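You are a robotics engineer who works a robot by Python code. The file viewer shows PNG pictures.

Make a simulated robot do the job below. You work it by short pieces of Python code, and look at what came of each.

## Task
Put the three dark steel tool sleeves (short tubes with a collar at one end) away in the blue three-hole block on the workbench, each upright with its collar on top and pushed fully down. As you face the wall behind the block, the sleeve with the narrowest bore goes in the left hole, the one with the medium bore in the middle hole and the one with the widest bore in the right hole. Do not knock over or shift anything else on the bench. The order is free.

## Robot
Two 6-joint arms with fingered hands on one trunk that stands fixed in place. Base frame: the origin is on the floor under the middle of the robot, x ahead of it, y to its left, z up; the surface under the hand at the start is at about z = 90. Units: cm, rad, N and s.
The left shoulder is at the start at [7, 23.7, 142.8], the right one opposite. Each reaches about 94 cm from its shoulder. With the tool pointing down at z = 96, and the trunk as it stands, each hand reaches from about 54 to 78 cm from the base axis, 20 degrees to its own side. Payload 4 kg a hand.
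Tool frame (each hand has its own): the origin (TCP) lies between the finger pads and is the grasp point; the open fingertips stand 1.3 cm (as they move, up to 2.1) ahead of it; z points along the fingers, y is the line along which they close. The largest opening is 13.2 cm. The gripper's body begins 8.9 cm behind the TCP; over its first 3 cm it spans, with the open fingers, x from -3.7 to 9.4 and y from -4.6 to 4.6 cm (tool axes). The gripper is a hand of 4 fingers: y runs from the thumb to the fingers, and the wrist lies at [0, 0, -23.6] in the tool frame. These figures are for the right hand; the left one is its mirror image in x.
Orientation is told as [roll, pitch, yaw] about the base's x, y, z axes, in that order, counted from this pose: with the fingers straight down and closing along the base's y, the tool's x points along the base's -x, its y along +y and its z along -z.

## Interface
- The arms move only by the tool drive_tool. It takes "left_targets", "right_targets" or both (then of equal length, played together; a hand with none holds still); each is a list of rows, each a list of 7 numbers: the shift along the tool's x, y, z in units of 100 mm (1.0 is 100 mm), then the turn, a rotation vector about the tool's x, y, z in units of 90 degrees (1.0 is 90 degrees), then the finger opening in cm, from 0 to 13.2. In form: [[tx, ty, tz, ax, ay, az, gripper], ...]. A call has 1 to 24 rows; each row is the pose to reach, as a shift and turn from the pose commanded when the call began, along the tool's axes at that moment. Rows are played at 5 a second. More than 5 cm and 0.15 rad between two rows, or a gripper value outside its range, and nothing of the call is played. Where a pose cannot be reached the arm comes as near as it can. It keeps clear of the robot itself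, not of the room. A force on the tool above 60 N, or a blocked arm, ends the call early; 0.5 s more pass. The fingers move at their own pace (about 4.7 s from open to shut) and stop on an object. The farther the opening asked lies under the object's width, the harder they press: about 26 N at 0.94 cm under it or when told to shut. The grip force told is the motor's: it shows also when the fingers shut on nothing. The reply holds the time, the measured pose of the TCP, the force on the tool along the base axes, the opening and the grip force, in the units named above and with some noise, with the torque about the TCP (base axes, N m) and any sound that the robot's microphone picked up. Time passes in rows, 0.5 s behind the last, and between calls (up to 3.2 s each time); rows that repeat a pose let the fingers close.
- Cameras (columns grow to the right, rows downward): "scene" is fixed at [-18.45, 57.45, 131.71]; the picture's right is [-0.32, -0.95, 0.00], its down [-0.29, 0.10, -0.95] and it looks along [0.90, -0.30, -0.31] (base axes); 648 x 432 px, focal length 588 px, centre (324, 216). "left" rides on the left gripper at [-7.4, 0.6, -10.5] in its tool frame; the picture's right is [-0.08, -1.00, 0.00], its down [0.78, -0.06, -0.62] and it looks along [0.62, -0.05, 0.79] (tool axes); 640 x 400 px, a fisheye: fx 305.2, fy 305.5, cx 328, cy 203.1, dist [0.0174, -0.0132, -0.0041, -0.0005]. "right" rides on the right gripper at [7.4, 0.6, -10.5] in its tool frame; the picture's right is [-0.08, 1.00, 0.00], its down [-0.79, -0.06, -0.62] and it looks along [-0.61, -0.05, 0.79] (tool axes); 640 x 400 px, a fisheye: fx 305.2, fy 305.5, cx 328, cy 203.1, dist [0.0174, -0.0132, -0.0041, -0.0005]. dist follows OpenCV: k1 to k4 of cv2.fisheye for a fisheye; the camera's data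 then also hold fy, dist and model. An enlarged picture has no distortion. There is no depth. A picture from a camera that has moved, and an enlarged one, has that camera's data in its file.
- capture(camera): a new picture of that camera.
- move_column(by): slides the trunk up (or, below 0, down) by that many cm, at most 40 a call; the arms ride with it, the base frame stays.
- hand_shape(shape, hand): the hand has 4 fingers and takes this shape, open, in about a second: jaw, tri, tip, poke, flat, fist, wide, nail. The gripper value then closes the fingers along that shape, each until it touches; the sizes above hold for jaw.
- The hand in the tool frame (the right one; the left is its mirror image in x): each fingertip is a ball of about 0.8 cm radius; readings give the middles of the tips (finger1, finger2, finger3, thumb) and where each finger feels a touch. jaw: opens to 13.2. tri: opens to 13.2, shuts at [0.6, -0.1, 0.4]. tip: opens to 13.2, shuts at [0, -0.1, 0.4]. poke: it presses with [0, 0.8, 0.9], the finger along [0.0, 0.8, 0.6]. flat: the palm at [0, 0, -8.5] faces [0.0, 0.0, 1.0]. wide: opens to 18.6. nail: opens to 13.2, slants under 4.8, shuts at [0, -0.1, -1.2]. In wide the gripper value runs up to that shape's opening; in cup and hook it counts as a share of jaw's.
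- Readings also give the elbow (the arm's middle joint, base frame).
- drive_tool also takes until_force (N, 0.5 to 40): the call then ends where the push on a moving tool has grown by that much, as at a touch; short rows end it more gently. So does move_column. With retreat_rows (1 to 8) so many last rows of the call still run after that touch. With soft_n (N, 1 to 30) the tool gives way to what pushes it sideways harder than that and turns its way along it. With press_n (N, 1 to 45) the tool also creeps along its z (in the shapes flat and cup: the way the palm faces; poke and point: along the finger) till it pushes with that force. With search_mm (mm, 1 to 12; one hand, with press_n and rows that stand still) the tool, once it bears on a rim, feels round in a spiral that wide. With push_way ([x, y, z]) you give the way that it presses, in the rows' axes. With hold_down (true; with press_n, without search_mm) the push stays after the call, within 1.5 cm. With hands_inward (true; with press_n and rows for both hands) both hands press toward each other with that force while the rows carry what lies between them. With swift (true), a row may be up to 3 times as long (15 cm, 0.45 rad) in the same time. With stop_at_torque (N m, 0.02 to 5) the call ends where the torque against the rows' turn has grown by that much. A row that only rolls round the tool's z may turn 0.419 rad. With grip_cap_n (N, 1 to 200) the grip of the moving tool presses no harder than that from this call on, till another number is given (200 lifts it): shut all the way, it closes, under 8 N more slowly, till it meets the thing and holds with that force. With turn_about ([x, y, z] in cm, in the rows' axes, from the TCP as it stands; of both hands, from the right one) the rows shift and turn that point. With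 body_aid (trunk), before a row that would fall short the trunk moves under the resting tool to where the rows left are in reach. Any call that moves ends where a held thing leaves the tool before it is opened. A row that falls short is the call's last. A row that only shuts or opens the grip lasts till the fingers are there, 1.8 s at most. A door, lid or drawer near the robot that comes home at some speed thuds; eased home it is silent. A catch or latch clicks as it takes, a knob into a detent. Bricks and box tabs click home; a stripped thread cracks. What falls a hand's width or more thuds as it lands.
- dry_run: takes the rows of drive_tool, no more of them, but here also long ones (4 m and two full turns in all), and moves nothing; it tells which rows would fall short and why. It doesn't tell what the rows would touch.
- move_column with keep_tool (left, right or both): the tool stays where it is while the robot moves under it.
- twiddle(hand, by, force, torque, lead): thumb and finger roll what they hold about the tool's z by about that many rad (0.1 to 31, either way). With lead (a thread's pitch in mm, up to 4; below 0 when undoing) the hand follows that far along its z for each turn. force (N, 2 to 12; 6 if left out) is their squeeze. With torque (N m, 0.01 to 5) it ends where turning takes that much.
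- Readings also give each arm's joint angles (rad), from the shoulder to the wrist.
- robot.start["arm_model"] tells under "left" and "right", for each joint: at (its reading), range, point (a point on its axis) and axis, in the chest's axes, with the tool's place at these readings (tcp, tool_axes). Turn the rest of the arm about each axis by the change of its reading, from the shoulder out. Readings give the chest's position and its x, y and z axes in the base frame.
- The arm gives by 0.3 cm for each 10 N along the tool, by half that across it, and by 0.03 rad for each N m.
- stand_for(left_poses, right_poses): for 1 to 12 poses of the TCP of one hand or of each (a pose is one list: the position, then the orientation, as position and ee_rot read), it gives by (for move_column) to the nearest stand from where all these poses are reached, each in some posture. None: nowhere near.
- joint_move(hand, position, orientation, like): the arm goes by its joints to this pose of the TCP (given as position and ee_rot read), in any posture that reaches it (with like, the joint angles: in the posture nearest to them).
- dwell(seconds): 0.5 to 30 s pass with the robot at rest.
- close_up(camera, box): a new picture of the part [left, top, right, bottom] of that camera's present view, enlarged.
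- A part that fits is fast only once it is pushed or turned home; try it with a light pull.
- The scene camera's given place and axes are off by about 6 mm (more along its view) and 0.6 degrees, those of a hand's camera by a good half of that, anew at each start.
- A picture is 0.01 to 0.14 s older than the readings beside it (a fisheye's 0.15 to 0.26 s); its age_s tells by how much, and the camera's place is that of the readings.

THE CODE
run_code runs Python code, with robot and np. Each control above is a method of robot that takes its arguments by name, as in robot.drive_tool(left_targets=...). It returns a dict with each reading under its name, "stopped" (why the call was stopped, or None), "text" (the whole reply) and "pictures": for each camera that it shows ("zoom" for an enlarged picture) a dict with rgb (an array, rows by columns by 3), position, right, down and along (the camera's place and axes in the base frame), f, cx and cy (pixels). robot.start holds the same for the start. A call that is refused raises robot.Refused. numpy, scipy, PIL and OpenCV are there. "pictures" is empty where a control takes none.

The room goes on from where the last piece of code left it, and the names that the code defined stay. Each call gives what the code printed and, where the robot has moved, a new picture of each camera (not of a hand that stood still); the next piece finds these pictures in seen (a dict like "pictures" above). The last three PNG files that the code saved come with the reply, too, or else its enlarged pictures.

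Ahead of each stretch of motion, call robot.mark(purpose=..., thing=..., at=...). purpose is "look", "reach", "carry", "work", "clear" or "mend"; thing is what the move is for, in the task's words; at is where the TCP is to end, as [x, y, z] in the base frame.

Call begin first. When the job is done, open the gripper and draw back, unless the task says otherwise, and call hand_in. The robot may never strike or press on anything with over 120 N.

Request:
begin()

```text
The code runs in /workdir/runs/start0.
time_s: 0.0
left_position: [44.28, 51.47, 117.31]
left_ee_rot: [0.0, -0.001, 0.0]
left_wrist_force: [-0.5, -0.7, -0.4]
left_moment: [0.01, 0.01, 0.01]
left_gripper_width: 13.2
left_gripper_force: 0.1
left_shape: jaw
left_fingertips: [[-2.36, 7.41, 0.46], [-0.06, 7.33, 0.46], [2.37, 7.36, 0.43], [0.01, -7.61, 0.38]]
left_joint angles: [-0.232, 1.813, 0.0, 1.874, -1.408, 1.278, -1.262]
left_elbow: [11.9, 58.46, 150.22]
right_position: [70.02, -23.58, 111.19]
right_ee_rot: [-0.001, -0.001, 0.0]
right_wrist_force: [0.5, 0.2, -0.5]
right_moment: [0.02, 0.01, 0.0]
right_gripper_width: 13.18
right_gripper_force: 0.0
right_shape: jaw
right_fingertips: [[2.26, 7.35, 0.48], [0.02, 7.34, 0.47], [-2.32, 7.44, 0.48], [0.04, -7.57, 0.37]]
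right_joint angles: [0.922, 0.0, 0.0, 1.073, 0.0, -1.995, -1.571]
right_elbow: [37.42, -23.57, 123.46]
trunk travel left (down, up): [-91.0, 3.0]
chest position: [0.12, 0.04, 142.83]
chest axes: [[1.0, 0.0, -0.0003], [0.0, 1.0, -0.0001], [0.0003, 0.0001, 1.0]]
at 0 s; pictures: scene, right, left
```

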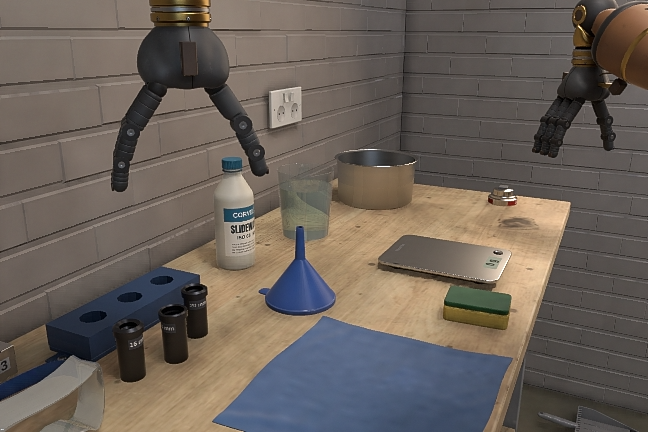

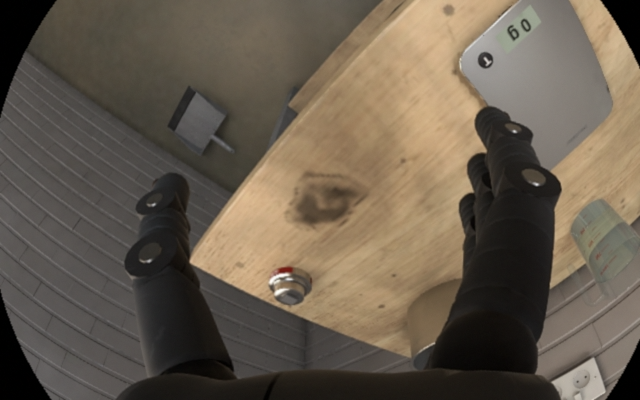

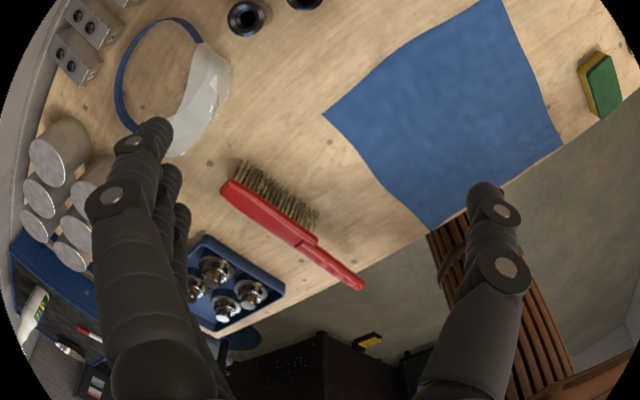

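```python
import json
from PIL import Image
print(robot.start.keys())
for k,v in robot.start['pictures'].items():
    print(k,{a:(b if a!='rgb' else b.shape) for a,b in v.items()})
print(robot.start['arm_model'])
z1=robot.close_up(camera='scene',box=[30,255,246,399])
z2=robot.close_up(camera='scene',box=[105,275,225,390])
print(z2['text'])
print({a:(b if a!='rgb' else b.shape) for a,b in z2['pictures']['zoom'].items()})
```

```text
dict_keys(['stopped', 'text', 'time_s', 'left_position', 'left_ee_rot', 'left_wrist_force', 'left_moment', 'left_gripper_width', 'left_gripper_force', 'left_shape', 'left_fingertips', 'left_joint angles', 'left_elbow', 'right_position', 'right_ee_rot', 'right_wrist_force', 'right_moment', 'right_gripper_width', 'right_gripper_force', 'right_shape', 'right_fingertips', 'right_joint angles', 'right_elbow', 'trunk travel left (down, up)', 'chest position', 'chest axes', 'pictures', 'arm_model'])
scene {'position': array([-18.45,  57.45, 131.71]), 'right': array([-0.3176, -0.9482,  0.    ]), 'down': array([-0.2925,  0.0979, -0.9512]), 'along': array([ 0.902 , -0.3021, -0.3084]), 'f': 587.5, 'cx': 324.0, 'cy': 216.0, 'age_s': 0.122, 'rgb': (432, 648, 3)}
right {'position': array([ 62.5 , -23.05, 121.69]), 'right': array([7.76e-02, 9.97e-01, 4.00e-04]), 'down': array([ 0.7843, -0.0614,  0.6174]), 'along': array([ 0.6156, -0.0476, -0.7866]), 'f': 305.2, 'cx': 328.0, 'cy': 203.1, 'fy': 305.5, 'dist': array([ 0.0174, -0.0132, -0.0041, -0.0005]), 'model': 'fisheye', 'age_s': 0.222, 'rgb': (400, 640, 3)}
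left {'position': array([ 51.75,  52.08, 127.77]), 'right': array([ 7.78e-02, -9.97e-01, -3.00e-04]), 'down': array([-0.7848, -0.0615,  0.6167]), 'along': array([-0.6149, -0.0477, -0.7872]), 'f': 305.2, 'cx': 328.0, 'cy': 203.1, 'fy': 305.5, 'dist': array([ 0.0174, -0.0132, -0.0041, -0.0005]), 'model': 'fisheye', 'age_s': 0.201, 'rgb': (400, 640, 3)}
{'left': {'at': [-0.2323, 1.81305, 0.0, 1.87466, -1.40935, 1.27706, -1.26257], 'range': [[-1.15192, 2.96706], [-0.40143, 2.56563], [0.0, 0.0], [0.03491, 2.51327], [-2.86234, 2.86234], [-2.00713, 2.00713], [-3.00197, 3.00197]], 'point': [[6.95, 16.36, 0.03], [6.95, 23.66, 0.03], [7.54, 34.09, 2.54], [11.97, 58.45, 7.68], [23.02, 58.17, 5.0], [44.2, 51.43, -1.71], [44.21, 51.43, -7.21]], 'axis': [[0.0, -1.0, -0.0001], [0.9732, 0.0, -0.2298], [0.0, 0.0, 0.0], [-0.2231, 0.2399, -0.9448], [-0.9122, 0.2904, 0.2892], [0.3034, 0.9529, 0.0002], [-0.0004, -0.0001, 1.0]], 'slides': [False, False, False, False, False, False, False], 'tcp': [44.21, 51.43, -25.35], 'tool_axes': [[-1.0, 0.0001, -0.0004], [0.0001, 1.0, 0.0001], [0.0004, 0.0001, -1.0]]}, 'right': {'at': [0.92136, 0.0, 0.0, 1.0732, -0.00017, -1.99456, -1.5708], 'range': [[-1.15192, 2.96706], [-0.40143, 2.56563], [0.0, 0.0], [0.03491, 2.51327], [-2.86234, 2.86234], [-2.00713, 2.00713], [-3.00197, 3.00197]], 'point': [[6.95, -16.39, 0.03], [6.95, -23.69, 0.03], [15.52, -23.69, -6.47], [37.39, -23.69, -19.15], [48.64, -23.69, -17.5], [69.81, -23.69, -7.94], [69.81, -23.69, -13.44]], 'axis': [[0.0, -1.0, -0.0001], [-0.6045, 0.0001, -0.7966], [0.0, 0.0, 0.0], [0.0, -1.0, -0.0001], [0.9114, -0.0001, 0.4116], [-0.0001, -1.0, 0.0], [0.0004, 0.0, -1.0]], 'slides': [False, False, False, False, False, False, False], 'tcp': [69.82, -23.69, -31.57], 'tool_axes': [[-1.0, 0.0, -0.0004], [0.0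, 1.0, 0.0], [0.0004, 0.0, -1.0]]}}
3.76 times; it has an f, cx and cy of its own
{'position': array([-18.45,  57.45, 131.71]), 'right': array([-0.3176, -0.9482,  0.    ]), 'down': array([-0.2925,  0.0979, -0.9512]), 'along': array([ 0.902 , -0.3021, -0.3084]), 'f': 2206.8, 'cx': 921.3, 'cy': -221.6, 'age_s': 0.122, 'rgb': (432, 648, 3)}
at 0 s; pictures: 002_zoom.png, 003_zoom.png
```

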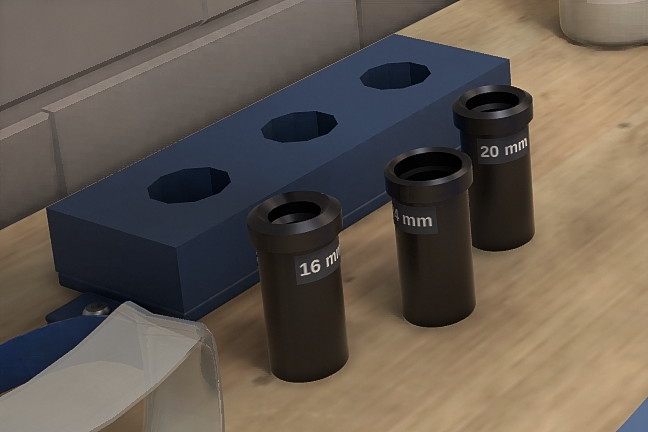

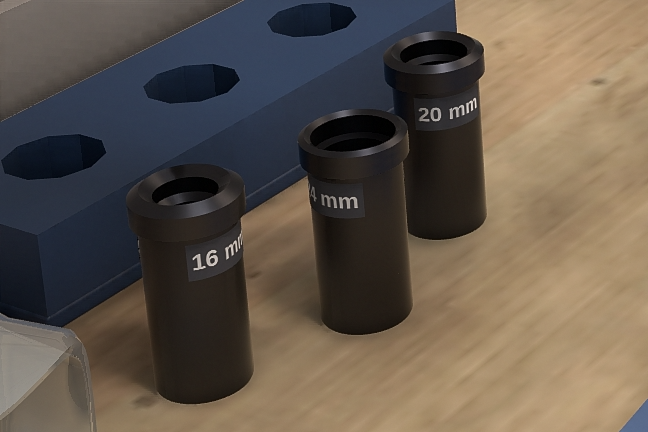

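```python
import cv2
from scipy.spatial.transform import Rotation as Rot
from scipy.optimize import least_squares
def ray(p,u,v):
    if p.get('model')=='fisheye':
        K=np.array([[p['f'],0,p['cx']],[0,p['fy'],p['cy']],[0,0,1]])
        x,y=cv2.fisheye.undistortPoints(np.array([[[u,v]]],float),K,np.array(p['dist'],float))[0,0]
    else:
        x=(u-p['cx'])/p['f']; y=(v-p['cy'])/p.get('fy',p['f'])
    d=np.array(p['along'])+x*np.array(p['right'])+y*np.array(p['down'])
    return d/np.linalg.norm(d)
def onz(p,u,v,z):
    d=ray(p,u,v); o=np.array(p['position']); return o+d*(z-o[2])/d[2]
def proj(p,P):
    P=np.atleast_2d(P)-np.array(p['position'])
    c=np.stack([P@np.array(p['right']),P@np.array(p['down']),P@np.array(p['along'])],1)
    if p.get('model')=='fisheye':
        r=np.hypot(c[:,0],c[:,1]); th=np.arctan2(r,c[:,2]); k=p['dist']
        td=th*(1+k[0]*th**2+k[1]*th**4+k[2]*th**6+k[3]*th**8)
        s=td/np.maximum(r,1e-9)
        return np.stack([p['cx']+p['f']*c[:,0]*s,p['cy']+p['fy']*c[:,1]*s],1)
    return np.stack([p['cx']+p['f']*c[:,0]/c[:,2],p['cy']+p.get('fy',p['f'])*c[:,1]/c[:,2]],1)
def tri(obs):
    A=np.zeros((3,3));b=np.zeros(3)
    for p,u,v in obs:
        d=ray(p,u,v);M=np.eye(3)-np.outer(d,d);A+=M;b+=M@np.array(p['position'])
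    X=np.linalg.solve(A,b)
    return X,[np.linalg.norm(np.cross(X-np.array(p['position']),ray(p,u,v))) for p,u,v in obs]
def zoom(cam,box):
    return robot.close_up(camera=cam,box=box)['pictures']['zoom']
def save(p,name,s=1):
    im=Image.fromarray(np.asarray(p['rgb'] if isinstance(p,dict) else p).astype(np.uint8))
    if s!=1: im=im.resize((int(im.width*s),int(im.height*s)),Image.BICUBIC)
    im.save(name)
def gam(p,g=0.55):
    return (255*(np.asarray(p['rgb'])/255.)**g).astype(np.uint8)
Z1=z1['pictures']['zoom'];Z2=z2['pictures']['zoom']
L0=robot.start['pictures']['left'];S0=robot.start['pictures']['scene'];R0=robot.start['pictures']['right']
ZL=zoom('left',[210,0,338,80])
ZS=zoom('scene',[0,290,213,432])
print({a:(b if a!='rgb' else b.shape) for a,b in ZL.items()})
save(ZL,'a.png',1.5);save(ZS,'b.png',1.5);save(L0,'c.png',2)
```

```text
{'position': array([ 51.75,  52.08, 127.77]), 'right': array([ 7.78e-02, -9.97e-01, -3.00e-04]), 'down': array([-0.7848, -0.0615,  0.6167]), 'along': array([-0.6149, -0.0477, -0.7872]), 'f': 1227.5, 'cx': 592.7, 'cy': 1090.6, 'age_s': 0.201, 'rgb': (640, 640, 3)}
at 0 s; pictures: a.png, b.png, c.png
```

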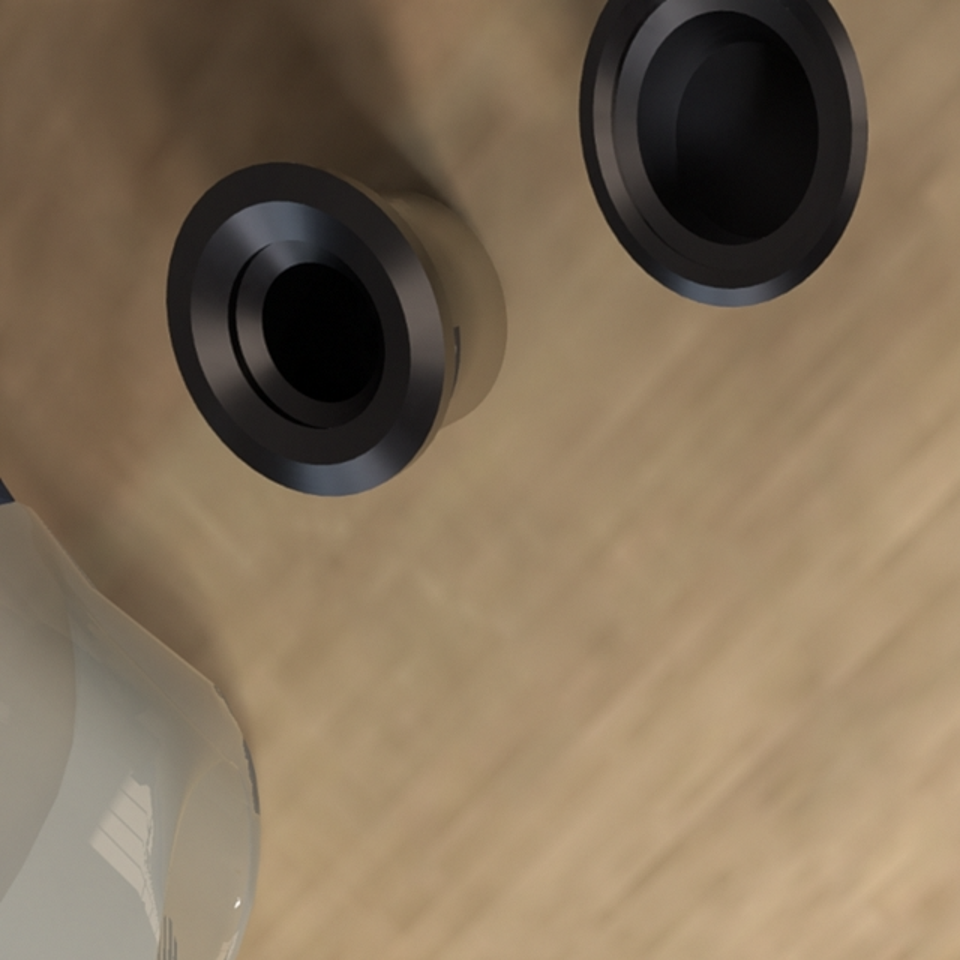

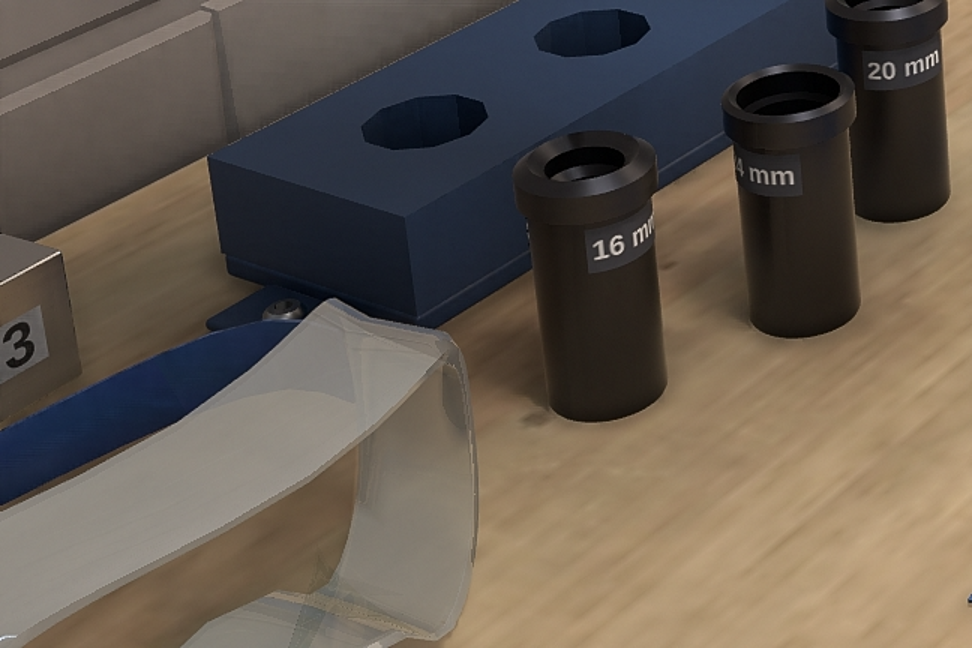

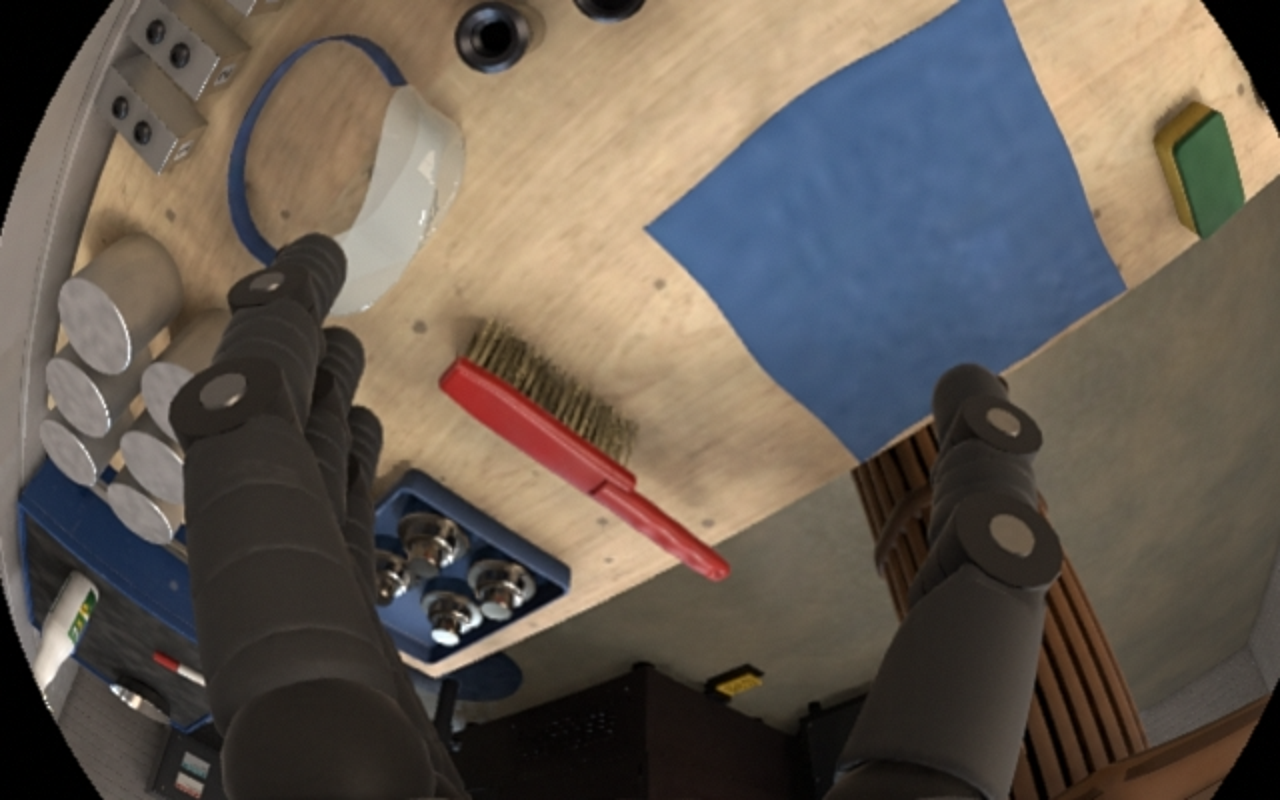

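```python
np.set_printoptions(precision=2,suppress=True)
print('16 top',tri([(ZL,306/1.5,329/1.5),(Z2,185,192)]))
print('24 top',tri([(ZL,724/1.5,120/1.5),(Z2,353,133)]))
print('cloth corner',tri([(L0,323,114.5),(S0,213,421)]))
print('cloth corner2',tri([(L0,562.5,145),(S0,490,450)]))
print('sponge',tri([(L0,611,55.5),(S0,511,295)]))
for n,uv in dict(b16=(205,379),b24=(367,313),b20=(447,221)).items(): print(n,onz(Z2,*uv,90))
for z in (96,96.5,97):
  for n,uv in dict(t16=(185,192),t24=(353,133),t20=(434,52)).items(): print(n,onz(Z2,*uv,z))
print('block bottom corner',onz(Z1,185,318,90))
for z in (93.5,94,94.5):
  for n,uv in dict(c0=(47,208),c1=(177,247),c2=(510,59),c3=(397,34),h1=(189,185),h2=(299,127),h3=(395,76)).items(): print(n,onz(Z1,*uv,z))
for n,uv in dict(wall1=(0,345),wall2=(214,240),edge1=(570,203),edge2=(500,430),bottle=(237,262),funnel=(300,300)).items(): print(n,onz(S0,*uv,90))
```

```text
16 top (array([49.67, 59.85, 96.95]), [np.float64(0.07107611113163857), np.float64(0.07107611113163197)])
24 top (array([52.33, 54.27, 96.86]), [np.float64(0.010276419450796047), np.float64(0.010276419450800654)])
cloth corner (array([37.04, 51.66, 90.39]), [np.float64(0.06259866062106811), np.float64(0.06259866062107121)])
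cloth corner2 (array([35.73, 12.67, 83.16]), [np.float64(5.860954111022042), np.float64(5.860954111022029)])
sponge (array([56.02,  1.03, 87.63]), [np.float64(1.9430294113951767), np.float64(1.9430294113951698)])
b16 [49.6  59.83 90.  ]
b24 [52.06 54.34 90.  ]
b20 [57.72 50.88 90.  ]
t16 [51.49 59.84 96.  ]
t24 [54.08 54.18 96.  ]
t20 [59.94 50.7  96.  ]
t16 [50.51 59.81 96.5 ]
t24 [53.06 54.23 96.5 ]
t20 [58.84 50.79 96.5 ]
t16 [49.53 59.78 97.  ]
t24 [52.05 54.28 97.  ]
t20 [57.74 50.89 97.  ]
block bottom corner [54.91 64.9  90.  ]
c0 [60.41 70.5  93.5 ]
c1 [54.86 64.82 93.5 ]
c2 [70.57 48.72 93.5 ]
c3 [76.06 54.24 93.5 ]
h1 [60.72 64.54 93.5 ]
h2 [65.47 59.63 93.5 ]
h3 [70.25 54.73 93.5 ]
c0 [59.38 70.33 94.  ]
c1 [53.9  64.73 94.  ]
c2 [69.41 48.83 94.  ]
c3 [74.82 54.28 94.  ]
h1 [59.69 64.45 94.  ]
h2 [64.37 59.6  94.  ]
h3 [69.09 54.77 94.  ]
c0 [58.35 70.16 94.5 ]
c1 [52.94 64.63 94.5 ]
c2 [68.24 48.95 94.5 ]
c3 [73.58 54.32 94.5 ]
h1 [58.65 64.36 94.5 ]
h2 [63.27 59.57 94.5 ]
h3 [67.93 54.8  94.5 ]
wall1 [63.23 76.99 90.  ]
wall2 [95.6  42.97 90.  ]
edge1 [ 94.11 -44.35  90.  ]
edge2 [26.15 22.39 90.  ]
bottle [82.44 40.67 90.  ]
funnel [63.5  34.05 90.  ]
at 0 s; pictures: none, as the robot has not moved
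```

```python
RB=np.diag([-1.,1,-1])
def RofE(e): return Rot.from_euler('xyz',e).as_matrix()@RB
def EofR(R): return Rot.from_matrix(R@RB).as_euler('xyz')
def Rtool(yaw,tilt=0,az=30):
    # tilt: the wrist leans back against azimuth az
    a=np.radians(az); ax=np.array([np.sin(a),-np.cos(a),0])
    return Rot.from_rotvec(ax*np.radians(tilt)).as_matrix()@RofE([0,0,np.radians(yaw)])
def pose(p,R): return [float(x) for x in list(p)+list(EofR(R))]
H=[np.array(h) for h in ([60.3,64.5],[65.1,59.6],[69.9,54.7])]
for t in (0,3,5,8):
    for i,h in enumerate(H):
        r=robot.stand_for(left_poses=[pose([*h,z],Rtool(-35,t)) for z in (96.8,103)])
        print(t,i,r['text'][:200].replace('\n',' | '))
c=robot.capture(camera='scene');print(c.keys())
# overlay sleeve model
def circ(c,r,n=72,ax=np.array([0,0,1.])):
    ax=ax/np.linalg.norm(ax);e1=np.cross([0,1.,0],ax);e1/=np.linalg.norm(e1);e2=np.cross(ax,e1)
    t=np.linspace(0,2*np.pi,n,endpoint=False)
    return np.array(c)+r*(np.outer(np.cos(t),e1)+np.outer(np.sin(t),e2))
def overlay(p,sets,name,s=2,g=0.6):
    im=cv2.resize(gam(p,g),None,fx=s,fy=s,interpolation=cv2.INTER_CUBIC)
    for P in sets:
        for u,v in proj(p,P):
            if abs(u)<1e4 and abs(v)<1e4: cv2.circle(im,(int(round(u*s)),int(round(v*s))),1,(0,255,0),-1)
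    Image.fromarray(im).save(name)
ZA=zoom('scene',[78,312,186,384]);ZB=zoom('scene',[40,290,148,362]);ZC=zoom('scene',[105,255,213,327])
c=[49.6,59.82]
overlay(ZA,[circ([*c,90],1.5),circ([*c,96],1.8),circ([*c,96.8],1.8),circ([*c,97],1.4)],'a.png')
save(gam(ZB),'b.png',2);save(gam(ZC),'c.png',2)
```

```text
0 0 by: None
0 1 by: None
0 2 by: None
3 0 by: -20.0
3 1 by: None
3 2 by: None
5 0 by: -20.0
5 1 by: -20.0
5 2 by: None
8 0 by: -20.0
8 1 by: -20.0
8 2 by: None
dict_keys(['stopped', 'text', 'taken', 'pictures'])
at 0 s; pictures: scene, a.png, b.png, c.png
```

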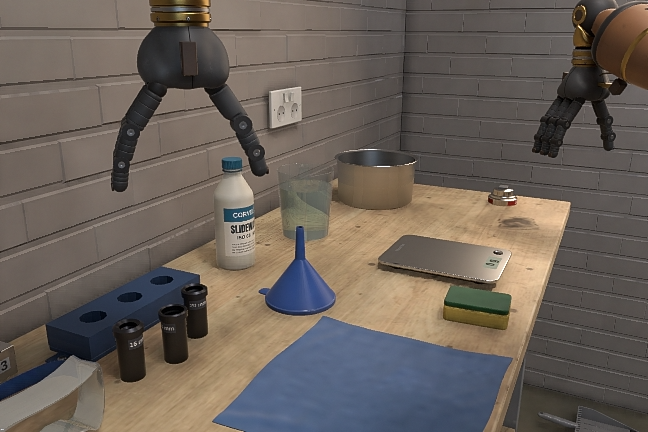

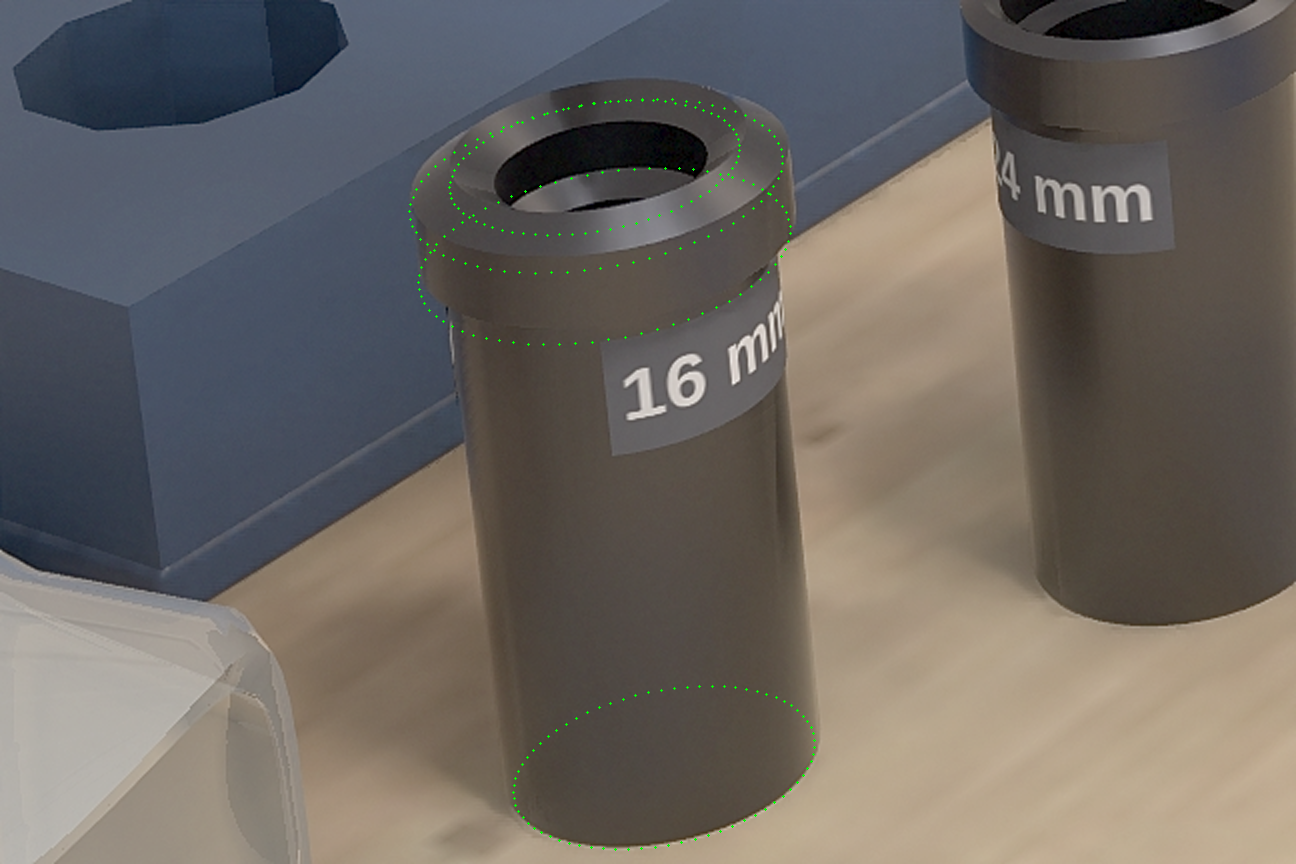

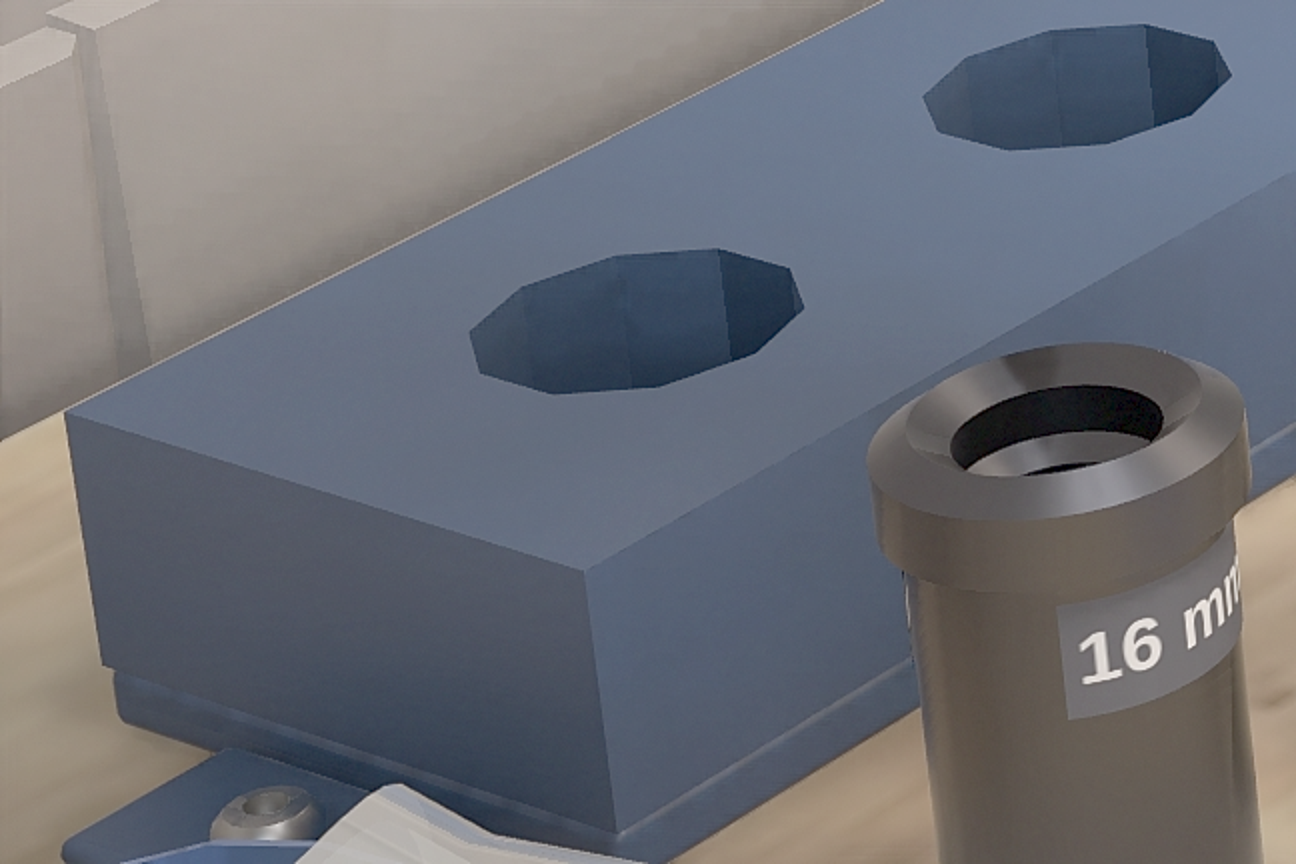

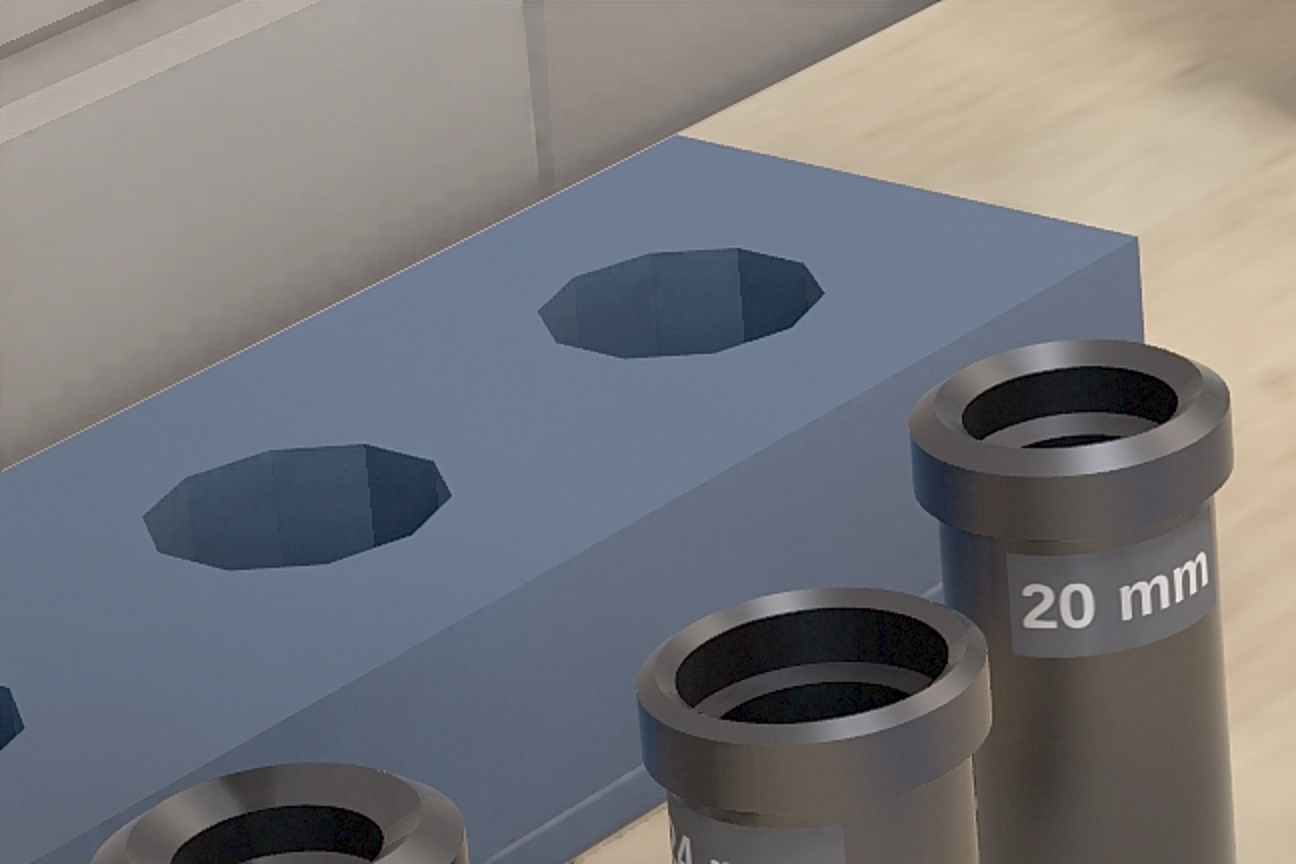

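```python
v1=np.array([(469,332),(521,287),(617,256),(719,249),(790,268),(804,307),(756,353),(659,386),(553,394),(480,373)])/2
v2=np.array([(142,516),(187,477),(272,450),(365,444),(434,461),(452,495),(412,535),(326,563),(229,570),(158,552)])/2
v3=np.array([(538,312),(575,277),(652,254),(738,248),(804,263),(825,293),(791,328),(713,352),(624,358),(556,343)])/2
def blockpts(q):
    cx,cy,zt,a,sp,L,W,R,ph,hb=q
    u=np.array([np.cos(a),np.sin(a),0]);n=np.array([-np.sin(a),np.cos(a),0]);C=np.array([cx,cy,zt])
    hs=[C+u*sp*k for k in (-1,0,1)]
    ang=ph-np.arange(10)*np.pi/5
    V=[h+R*np.stack([np.cos(ang),np.sin(ang),0*ang],1) for h in hs]
    cs=np.array([C-u*L/2+n*W/2,C-u*L/2-n*W/2,C+u*L/2-n*W/2,C+u*L/2+n*W/2])
    return hs,V,cs
def res(q):
    hs,V,cs=blockpts(q)
    r=[(proj(ZB,V[0])-v1).ravel(),(proj(ZC,V[1])-v2).ravel(),(proj(ZC,V[2])-v3).ravel(),
       (proj(ZB,cs[:2])-np.array([(65,412),(585,571)])/2).ravel(),(proj(ZC,cs[2:])-np.array([(1138,237),(677,135)])/2).ravel(),
       (proj(ZB,cs[:2]-[0,0,q[9]])-np.array([(102,665),(617,834)])/2).ravel(),[(q[2]-94)*50]]
    return np.concatenate(r)
s=least_squares(res,[64.4,59.6,94,-0.8,6.8,22,8,1.7,1.57,3.4]);qS=s.x;print(qS,np.degrees(qS[3]),np.abs(s.fun).max(),'inradius',qS[7]*np.cos(np.pi/10))
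print(blockpts(qS)[0])
n=np.array([-np.sin(qS[3]),np.cos(qS[3]),0])
for uv in [(215,601),(460,446),(990,124)]: print('foot',(onz(ZA,uv[0]/2,uv[1]/2,90)-qS[:3])@n)
# sleeve radii
def wid(p,a,b,c):
    o=np.array(p['position'])[:2];out=[]
    for uv in (a,b):
        d=ray(p,uv[0]/2,uv[1]/2)[:2];d/=np.linalg.norm(d);e=np.array(c)-o;out.append(d[0]*e[1]-d[1]*e[0])
    return out,abs(out[0]-out[1])
print(wid(ZA,(510,780),(819,730),c),wid(ZA,(412,200),(795,190),c))
AM=robot.start['arm_model']['left']
def fk(q):
    R=np.eye(3);t=np.zeros(3);pts=[]
    for i in range(7):
        p=np.array(AM['point'][i]);a=np.array(AM['axis'][i]);pts.append(R@p+t)
        if np.linalg.norm(a)==0: continue
        Ri=Rot.from_rotvec(a/np.linalg.norm(a)*(q[i]-AM['at'][i])).as_matrix()
        t=R@(p-Ri@p)+t;R=R@Ri
    return R@np.array(AM['tcp'])+t,R@np.array(AM['tool_axes']).T,pts
def ik(P,Rt,dz=0,q0=None):
    ch=np.array([0.12,0.04,142.83+dz]);idx=[0,1,3,4,5,6];rg=np.array(AM['range'])[idx]
    def f(x):
        q=np.zeros(7);q[idx]=x;p,R,_=fk(q)
        return np.r_[p+ch-P,30*Rot.from_matrix(R@Rt.T).as_rotvec()]
    s=least_squares(f,np.array(q0 if q0 is not None else AM['at'])[idx],bounds=(rg[:,0],rg[:,1]))
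    q=np.zeros(7);q[idx]=s.x
    return q,np.linalg.norm(s.fun),fk(q)[2][3]+ch
for dz in (-10,-15,-20):
  for t in (0,6,10):
    for nm,h in (('s16',c),('h1',H[0]),('h3',H[2])):
        q,e,el=ik(np.array([*h,97.3]),Rtool(-35,t),dz);print(dz,t,nm,q,round(e,2),el)
```

```text
[64.4  59.59 94.   -0.8   6.78 22.33  7.97  1.81  1.41  3.16] -45.62794991451089 2.6232304129175645 inradius 1.7169969972768837
[array([59.66, 64.43, 94.  ]), array([64.4 , 59.59, 94.  ]), array([69.14, 54.74, 94.  ])]
foot -3.761175681023981
foot -3.7042073546098866
foot -3.800499739607366
([np.float64(-1.5117569498019), np.float64(1.561202025049743)], np.float64(3.072958974851643)) ([np.float64(-1.7590699353467478), np.float64(1.8894473371438423)], np.float64(3.64851727249059))
-10 0 s16 [-0.87  2.17  0.    1.43 -0.84  0.79 -2.35] 0.0 [ 24.67  53.19 143.55]
-10 0 h1 [-1.15  2.39  0.    1.   -0.36  0.86 -2.67] 3.07 [ 32.2   48.24 140.64]
-10 0 h3 [-1.15  2.57  0.    1.05 -0.24  0.79 -2.56] 6.52 [ 35.79  43.22 142.24]
-10 6 s16 [-0.78  2.09  0.    1.54 -1.1   0.72 -2.17] 0.0 [ 21.81  54.82 143.26]
-10 6 h1 [-1.15  2.38  0.    1.02 -0.38  0.76 -2.65] 1.42 [ 32.06  48.4  140.58]
-10 6 h3 [-1.15  2.57  0.    1.08 -0.27  0.69 -2.54] 5.03 [ 35.79  43.22 142.24]
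-10 10 s16 [-0.72  2.02  0.    1.6  -1.29  0.69 -2.04] 0.0 [ 19.77  55.93 142.54]
-10 10 h1 [-1.15  2.38  0.    1.05 -0.39  0.69 -2.64] 0.38 [ 31.95  48.53 140.53]
-10 10 h3 [-1.15  2.57  0.    1.1  -0.3   0.61 -2.52] 4.13 [ 35.79  43.22 142.24]
-15 0 s16 [-0.71  2.13  0.    1.47 -0.94  0.92 -2.29] 0.0 [ 21.79  54.12 140.18]
-15 0 h1 [-1.15  2.41  0.    0.87 -0.32  1.02 -2.7 ] 1.08 [ 32.77  47.56 135.89]
-15 0 h3 [-1.15  2.57  0.    0.93 -0.2   0.93 -2.61] 5.0 [ 35.79  43.22 137.24]
-15 6 s16 [-0.6   2.03  0.    1.58 -1.19  0.88 -2.14] 0.0 [ 18.55  55.9  139.06]
-15 6 h1 [-1.1   2.39  0.    0.96 -0.38  0.89 -2.66] 0.0 [ 31.9   48.12 136.86]
-15 6 h3 [-1.15  2.57  0.    0.95 -0.21  0.84 -2.6 ] 3.71 [ 35.79  43.22 137.24]
-15 10 s16 [-0.52  1.94  0.    1.64 -1.37  0.88 -2.03] 0.0 [ 16.2   57.14 137.46]
-15 10 h1 [-1.04  2.36  0.    1.07 -0.48  0.78 -2.6 ] 0.0 [ 30.55  48.94 138.13]
-15 10 h3 [-1.13  2.57  0.    1.01 -0.26  0.75 -2.57] 3.05 [ 35.57  43.22 137.9 ]
-20 0 s16 [-0.57  2.1   0.    1.48 -0.99  1.05 -2.27] 0.0 [ 19.49  54.58 136.5 ]
-20 0 h1 [-1.12  2.43  0.    0.78 -0.32  1.16 -2.71] 0.0 [ 32.79  47.18 131.88]
-20 0 h3 [-1.13  2.57  0.    0.83 -0.18  1.07 -2.64] 4.51 [ 35.61  43.22 132.78]
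-20 6 s16 [-0.45  1.99  0.    1.59 -1.23  1.03 -2.13] 0.0 [ 16.16  56.44 134.67]
-20 6 h1 [-0.99  2.38  0.    0.98 -0.46  0.97 -2.63] 0.0 [ 30.45  48.42 134.53]
-20 6 h3 [-1.07  2.57  0.    0.95 -0.26  0.92 -2.58] 3.42 [ 34.96  43.22 134.5 ]
-20 10 s16 [-0.35  1.89  0.    1.66 -1.4   1.06 -2.04] 0.0 [ 13.79  57.77 132.25]
-20 10 h1 [-0.92  2.35  0.    1.09 -0.56  0.86 -2.55] 0.0 [ 28.9   49.27 135.66]
-20 10 h3 [-1.04  2.57  0.    1.02 -0.32  0.82 -2.53] 2.75 [ 34.52  43.22 135.48]
at 0 s; pictures: none, as the robot has not moved
```

```python
H=[h[:2] for h in blockpts(qS)[0]]
SL={16:np.array([49.6,59.8]),24:np.array([52.1,54.3]),20:np.array([57.7,50.9])}
def ikall(P,R,dz):
    out=[]
    for q0 in ([1,0.6,0,0.8,0.5,-1.6,-1.5],[1,0.6,0,0.8,-0.5,-1.6,1.5],[1,0.6,0,0.8,-2.5,1.6,-2],[1,0.6,0,0.8,2.5,1.6,0],[1,0.6,0,0.8,0.5,-1.6,0.3],AM['at']):
        q,e,el=ik(P,R,dz,q0)
        if e<0.05 and not any(np.abs(q-o[0]).max()<0.05 for o in out): out.append((q,el))
    return out
for dz in (0,-10,-20):
  for t in (0,6,12,20):
    for nm,h in (('s16',SL[16]),('s20',SL[20]),('h1',H[0]),('h3',H[2])):
        print(dz,t,nm,[(q,el[2].round()) for q,el in ikall(np.array([*h,97.3]),Rtool(-35,t),dz)])
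for t in (6,8,10,12,15,20,30):
    print(t,[robot.stand_for(left_poses=[pose([*H[2],z],Rtool(yw,t)) for z in (97,102)])['text'] for yw in (-45,-20,30,135)])
```

```text
,  1.31, -2.65,  1.67, -2.33]), np.float64(117.0))]
0 6 h1 [(array([ 0.73,  0.67,  0.  ,  0.71,  0.48, -1.46,  0.47]), np.float64(124.0)), (array([ 0.72,  0.67,  0.  ,  0.71, -2.66,  1.46, -2.67]), np.float64(124.0))]
0 6 h3 []
0 12 s16 [(array([ 0.06,  0.94,  0.  ,  1.49,  0.84, -1.39,  0.9 ]), np.float64(122.0)), (array([ 0.06,  0.94,  0.  ,  1.49, -2.3 ,  1.39, -2.24]), np.float64(122.0)), (array([-1.12,  2.2 ,  0.  ,  1.49, -1.08,  0.32, -2.08]), np.float64(149.0))]
0 12 s20 [(array([ 0.33,  0.6 ,  0.  ,  1.42,  0.49, -1.59,  0.86]), np.float64(116.0)), (array([ 0.33,  0.6 ,  0.  ,  1.42, -2.66,  1.59, -2.28]), np.float64(116.0))]
0 12 h1 [(array([ 0.58,  0.7 ,  0.  ,  0.91,  0.55, -1.4 ,  0.55]), np.float64(122.0)), (array([ 0.58,  0.7 ,  0.  ,  0.91, -2.59,  1.4 , -2.59]), np.float64(122.0))]
0 12 h3 [(array([ 0.85,  0.46,  0.  ,  0.65,  0.26, -1.35,  0.61]), np.float64(124.0))]
0 20 s16 [(array([-0.08,  1.01,  0.  ,  1.6 ,  0.81, -1.21,  1.03]), np.float64(123.0)), (array([-0.08,  1.01,  0.  ,  1.6 , -2.33,  1.21, -2.11]), np.float64(123.0)), (array([-1.08,  2.14,  0.  ,  1.6 , -1.87,  0.26, -1.36]), np.float64(149.0))]
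0 20 s20 [(array([ 0.23,  0.62,  0.  ,  1.54,  0.45, -1.47,  0.93]), np.float64(115.0)), (array([ 0.23,  0.62,  0.  ,  1.54, -2.7 ,  1.47, -2.21]), np.float64(115.0))]
0 20 h1 [(array([ 0.42,  0.74,  0.  ,  1.1 ,  0.59, -1.29,  0.65]), np.float64(120.0)), (array([ 0.42,  0.74,  0.  ,  1.1 , -2.55,  1.29, -2.49]), np.float64(120.0))]
0 20 h3 [(array([ 0.68,  0.47,  0.  ,  0.91,  0.28, -1.3 ,  0.68]), np.float64(120.0)), (array([ 0.68,  0.47,  0.  ,  0.91, -2.86,  1.3 , -2.46]), np.float64(120.0))]
-10 0 s16 [(array([ 0.33,  0.97,  0.  ,  1.43,  0.93, -1.81,  0.84]), np.float64(115.0)), (array([ 0.33,  0.97,  0.  ,  1.43, -2.21,  1.81, -2.3 ]), np.float64(115.0)), (array([-0.87,  2.17,  0.  ,  1.43, -0.84,  0.79, -2.35]), np.float64(144.0))]
-10 0 s20 [(array([ 0.58,  0.62,  0.  ,  1.34,  0.56, -1.96,  0.82]), np.float64(110.0)), (array([ 0.58,  0.62,  0.  ,  1.34, -2.59,  1.96, -2.32]), np.float64(110.0)), (array([-1.05,  2.52,  0.  ,  1.34, -0.46,  0.72, -2.38]), np.float64(145.0))]
-10 0 h1 [(array([ 0.89,  0.7 ,  0.  ,  0.73,  0.42, -1.74,  0.45]), np.float64(118.0)), (array([ 0.89,  0.7 ,  0.  ,  0.73, -2.72,  1.74, -2.69]), np.float64(118.0))]
-10 0 h3 []
-10 6 s16 [(array([ 0.2 ,  1.05,  0.  ,  1.54,  1.  , -1.66,  0.92]), np.float64(116.0)), (array([ 0.2 ,  1.05,  0.  ,  1.54, -2.15,  1.66, -2.22]), np.float64(116.0)), (array([-0.78,  2.09,  0.  ,  1.54, -1.1 ,  0.71, -2.17]), np.float64(143.0))]
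-10 6 s20 [(array([ 0.5 ,  0.65,  0.  ,  1.46,  0.57, -1.89,  0.87]), np.float64(109.0)), (array([ 0.5 ,  0.65,  0.  ,  1.46, -2.57,  1.89, -2.27]), np.float64(109.0)), (array([-0.99,  2.49,  0.  ,  1.46, -0.64,  0.58, -2.23]), np.float64(146.0))]
-10 6 h1 [(array([ 0.74,  0.74,  0.  ,  0.94,  0.53, -1.7 ,  0.54]), np.float64(116.0)), (array([ 0.74,  0.74,  0.  ,  0.94, -2.62,  1.7 , -2.6 ]), np.float64(116.0))]
-10 6 h3 [(array([ 1.  ,  0.48,  0.  ,  0.69,  0.24, -1.63,  0.59]), np.float64(118.0))]
-10 12 s16 [(array([ 0.06,  1.15,  0.  ,  1.63,  1.04, -1.49,  1.02]), np.float64(119.0)), (array([ 0.06,  1.16,  0.  ,  1.64, -2.1 ,  1.48, -2.12]), np.float64(119.0)), (array([-0.69,  1.99,  0.  ,  1.64, -1.39,  0.69, -1.97]), np.float64(142.0))]
-10 12 s20 [(array([ 0.42,  0.69,  0.  ,  1.57,  0.58, -1.8 ,  0.92]), np.float64(109.0)), (array([ 0.42,  0.69,  0.  ,  1.57, -2.56,  1.8 , -2.22]), np.float64(109.0)), (array([-0.94,  2.46,  0.  ,  1.57, -0.92,  0.46, -1.98]), np.float64(147.0))]
-10 12 h1 [(array([ 0.62,  0.79,  0.  ,  1.1 ,  0.6 , -1.63,  0.62]), np.float64(114.0)), (array([ 0.62,  0.79,  0.  ,  1.1 , -2.54,  1.63, -2.52]), np.float64(114.0)), (array([-1.12,  2.35,  0.  ,  1.1 , -0.45,  0.63, -2.6 ]), np.float64(141.0))]
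-10 12 h3 [(array([ 0.86,  0.5 ,  0.  ,  0.9 ,  0.28, -1.62,  0.64]), np.float64(115.0)), (array([ 0.86,  0.5 ,  0.  ,  0.91, -2.86,  1.62, -2.5 ]), np.float64(115.0))]
-10 20 s16 [(array([-0.17,  1.35,  0.  ,  1.75,  1.09, -1.18,  1.2 ]), np.float64(125.0)), (array([-0.17,  1.35,  0.  ,  1.75, -2.06,  1.18, -1.94]), np.float64(125.0)), (array([-0.55,  1.79,  0.  ,  1.75, -1.8 ,  0.76, -1.75]), np.float64(138.0))]
-10 20 s20 [(array([ 0.31,  0.73,  0.  ,  1.69,  0.56, -1.68,  0.99]), np.float64(108.0)), (array([ 0.31,  0.73,  0.  ,  1.69, -2.58,  1.68, -2.15]), np.float64(108.0)), (array([-0.91,  2.42,  0.  ,  1.69, -1.47,  0.37, -1.47]), np.float64(147.0))]
-10 20 h1 [(array([ 0.46,  0.85,  0.  ,  1.27,  0.67, -1.49,  0.72]), np.float64(113.0)), (array([ 0.46,  0.85,  0.  ,  1.27, -2.47,  1.49, -2.42]), np.float64(113.0)), (array([-1.03,  2.29,  0.  ,  1.27, -0.75,  0.43, -2.37]), np.float64(142.0))]
-10 20 h3 [(array([ 0.73,  0.53,  0.  ,  1.11,  0.31, -1.55,  0.71]), np.float64(112.0)), (array([ 0.72,  0.53,  0.  ,  1.11, -2.83,  1.55, -2.43]), np.float64(112.0))]
-20 0 s16 [(array([ 0.48,  1.04,  0.  ,  1.48,  1.  , -2.  ,  0.88]), np.float64(108.0)), (array([ 0.48,  1.04,  0.  ,  1.48, -2.14,  2.  , -2.26]), np.float64(108.0)), (array([-0.57,  2.1 ,  0.  ,  1.48, -0.99,  1.05, -2.27]), np.float64(137.0))]
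-20 0 s20 [(array([-0.81,  2.49,  0.  ,  1.4 , -0.57,  0.9 , -2.31]), np.float64(140.0))]
-20 0 h1 [(array([ 1.01,  0.73,  0.  ,  0.83,  0.39, -1.94,  0.46]), np.float64(111.0)), (array([ 1.01,  0.73,  0.  ,  0.83, -2.75,  1.94, -2.68]), np.float64(111.0)), (array([-1.08,  2.41,  0.  ,  0.83, -0.35,  1.14, -2.7 ]), np.float64(133.0))]
-20 0 h3 [(array([ 1.27,  0.48,  0.  ,  0.49,  0.14, -1.79,  0.53]), np.float64(117.0))]
-20 6 s16 [(array([ 0.34,  1.15,  0.  ,  1.59,  1.1 , -1.83,  0.97]), np.float64(110.0)), (array([ 0.34,  1.15,  0.  ,  1.59, -2.04,  1.83, -2.18]), np.float64(110.0)), (array([-0.45,  1.99,  0.  ,  1.59, -1.23,  1.03, -2.13]), np.float64(135.0))]
-20 6 s20 [(array([-0.74,  2.45,  0.  ,  1.52, -0.73,  0.77, -2.18]), np.float64(141.0))]
-20 6 h1 [(array([ 0.88,  0.78,  0.  ,  1.02,  0.5 , -1.9 ,  0.54]), np.float64(109.0)), (array([ 0.88,  0.78,  0.  ,  1.02, -2.64,  1.9 , -2.6 ]), np.float64(109.0)), (array([-0.96,  2.36,  0.  ,  1.02, -0.49,  0.96, -2.61]), np.float64(135.0))]
-20 6 h3 [(array([ 1.1 ,  0.5 ,  0.  ,  0.79,  0.22, -1.83,  0.59]), np.float64(111.0))]
-20 12 s16 [(array([ 0.16,  1.32,  0.  ,  1.7 ,  1.22, -1.59,  1.07]), np.float64(115.0)), (array([ 0.16,  1.32,  0.  ,  1.7 , -1.92,  1.59, -2.07]), np.float64(115.0)), (array([-0.29,  1.82,  0.  ,  1.7 , -1.5 ,  1.09, -2.  ]), np.float64(130.0))]
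-20 12 s20 [(array([-0.69,  2.41,  0.  ,  1.63, -0.95,  0.67, -2.  ]), np.float64(141.0))]
-20 12 h1 [(array([ 0.76,  0.83,  0.  ,  1.18,  0.6 , -1.83,  0.62]), np.float64(107.0)), (array([ 0.76,  0.83,  0.  ,  1.18, -2.54,  1.83, -2.52]), np.float64(107.0)), (array([-0.86,  2.31,  0.  ,  1.18, -0.66,  0.81, -2.49]), np.float64(136.0))]
-20 12 h3 [(array([ 0.98,  0.52,  0.  ,  0.99,  0.27, -1.81,  0.64]), np.float64(108.0))]
-20 20 s16 []
-20 20 s20 [(array([ 0.47,  0.79,  0.  ,  1.76,  0.64, -1.89,  1.02]), np.float64(102.0)), (array([ 0.47,  0.79,  0.  ,  1.76, -2.5 ,  1.89, -2.12]), np.float64(102.0)), (array([-0.63,  2.35,  0.  ,  1.76, -1.32,  0.59, -1.68]), np.float64(141.0))]
-20 20 h1 [(array([ 0.6 ,  0.91,  0.  ,  1.35,  0.7 , -1.69,  0.73]), np.float64(106.0)), (array([ 0.6 ,  0.91,  0.  ,  1.35, -2.44,  1.69, -2.41]), np.float64(106.0)), (array([-0.75,  2.23,  0.  ,  1.35, -0.95,  0.65, -2.27]), np.float64(137.0))]
-20 20 h3 [(array([ 0.85,  0.55,  0.  ,  1.19,  0.31, -1.75,  0.7 ]), np.float64(105.0)), (array([ 0.85,  0.55,  0.  ,  1.19, -2.83,  1.75, -2.44]), np.float64(105.0))]
6 ['by: None', 'by: None', 'by: None', 'by: None']
8 ['by: -20.0', 'by: -20.0', 'by: -20.0', 'by: -20.0']
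10 ['by: -20.0', 'by: -20.0', 'by: -20.0', 'by: -20.0']
12 ['by: -20.0', 'by: -20.0', 'by: -20.0', 'by: -20.0']
15 ['by: -20.0', 'by: -20.0', 'by: -20.0', 'by: -20.0']
20 ['by: -20.0', 'by: -20.0', 'by: -20.0', 'by: -20.0']
30 ['by: -20.0', 'by: -20.0', 'by: -20.0', 'by: -20.0']
at 0 s; pictures: scene
```

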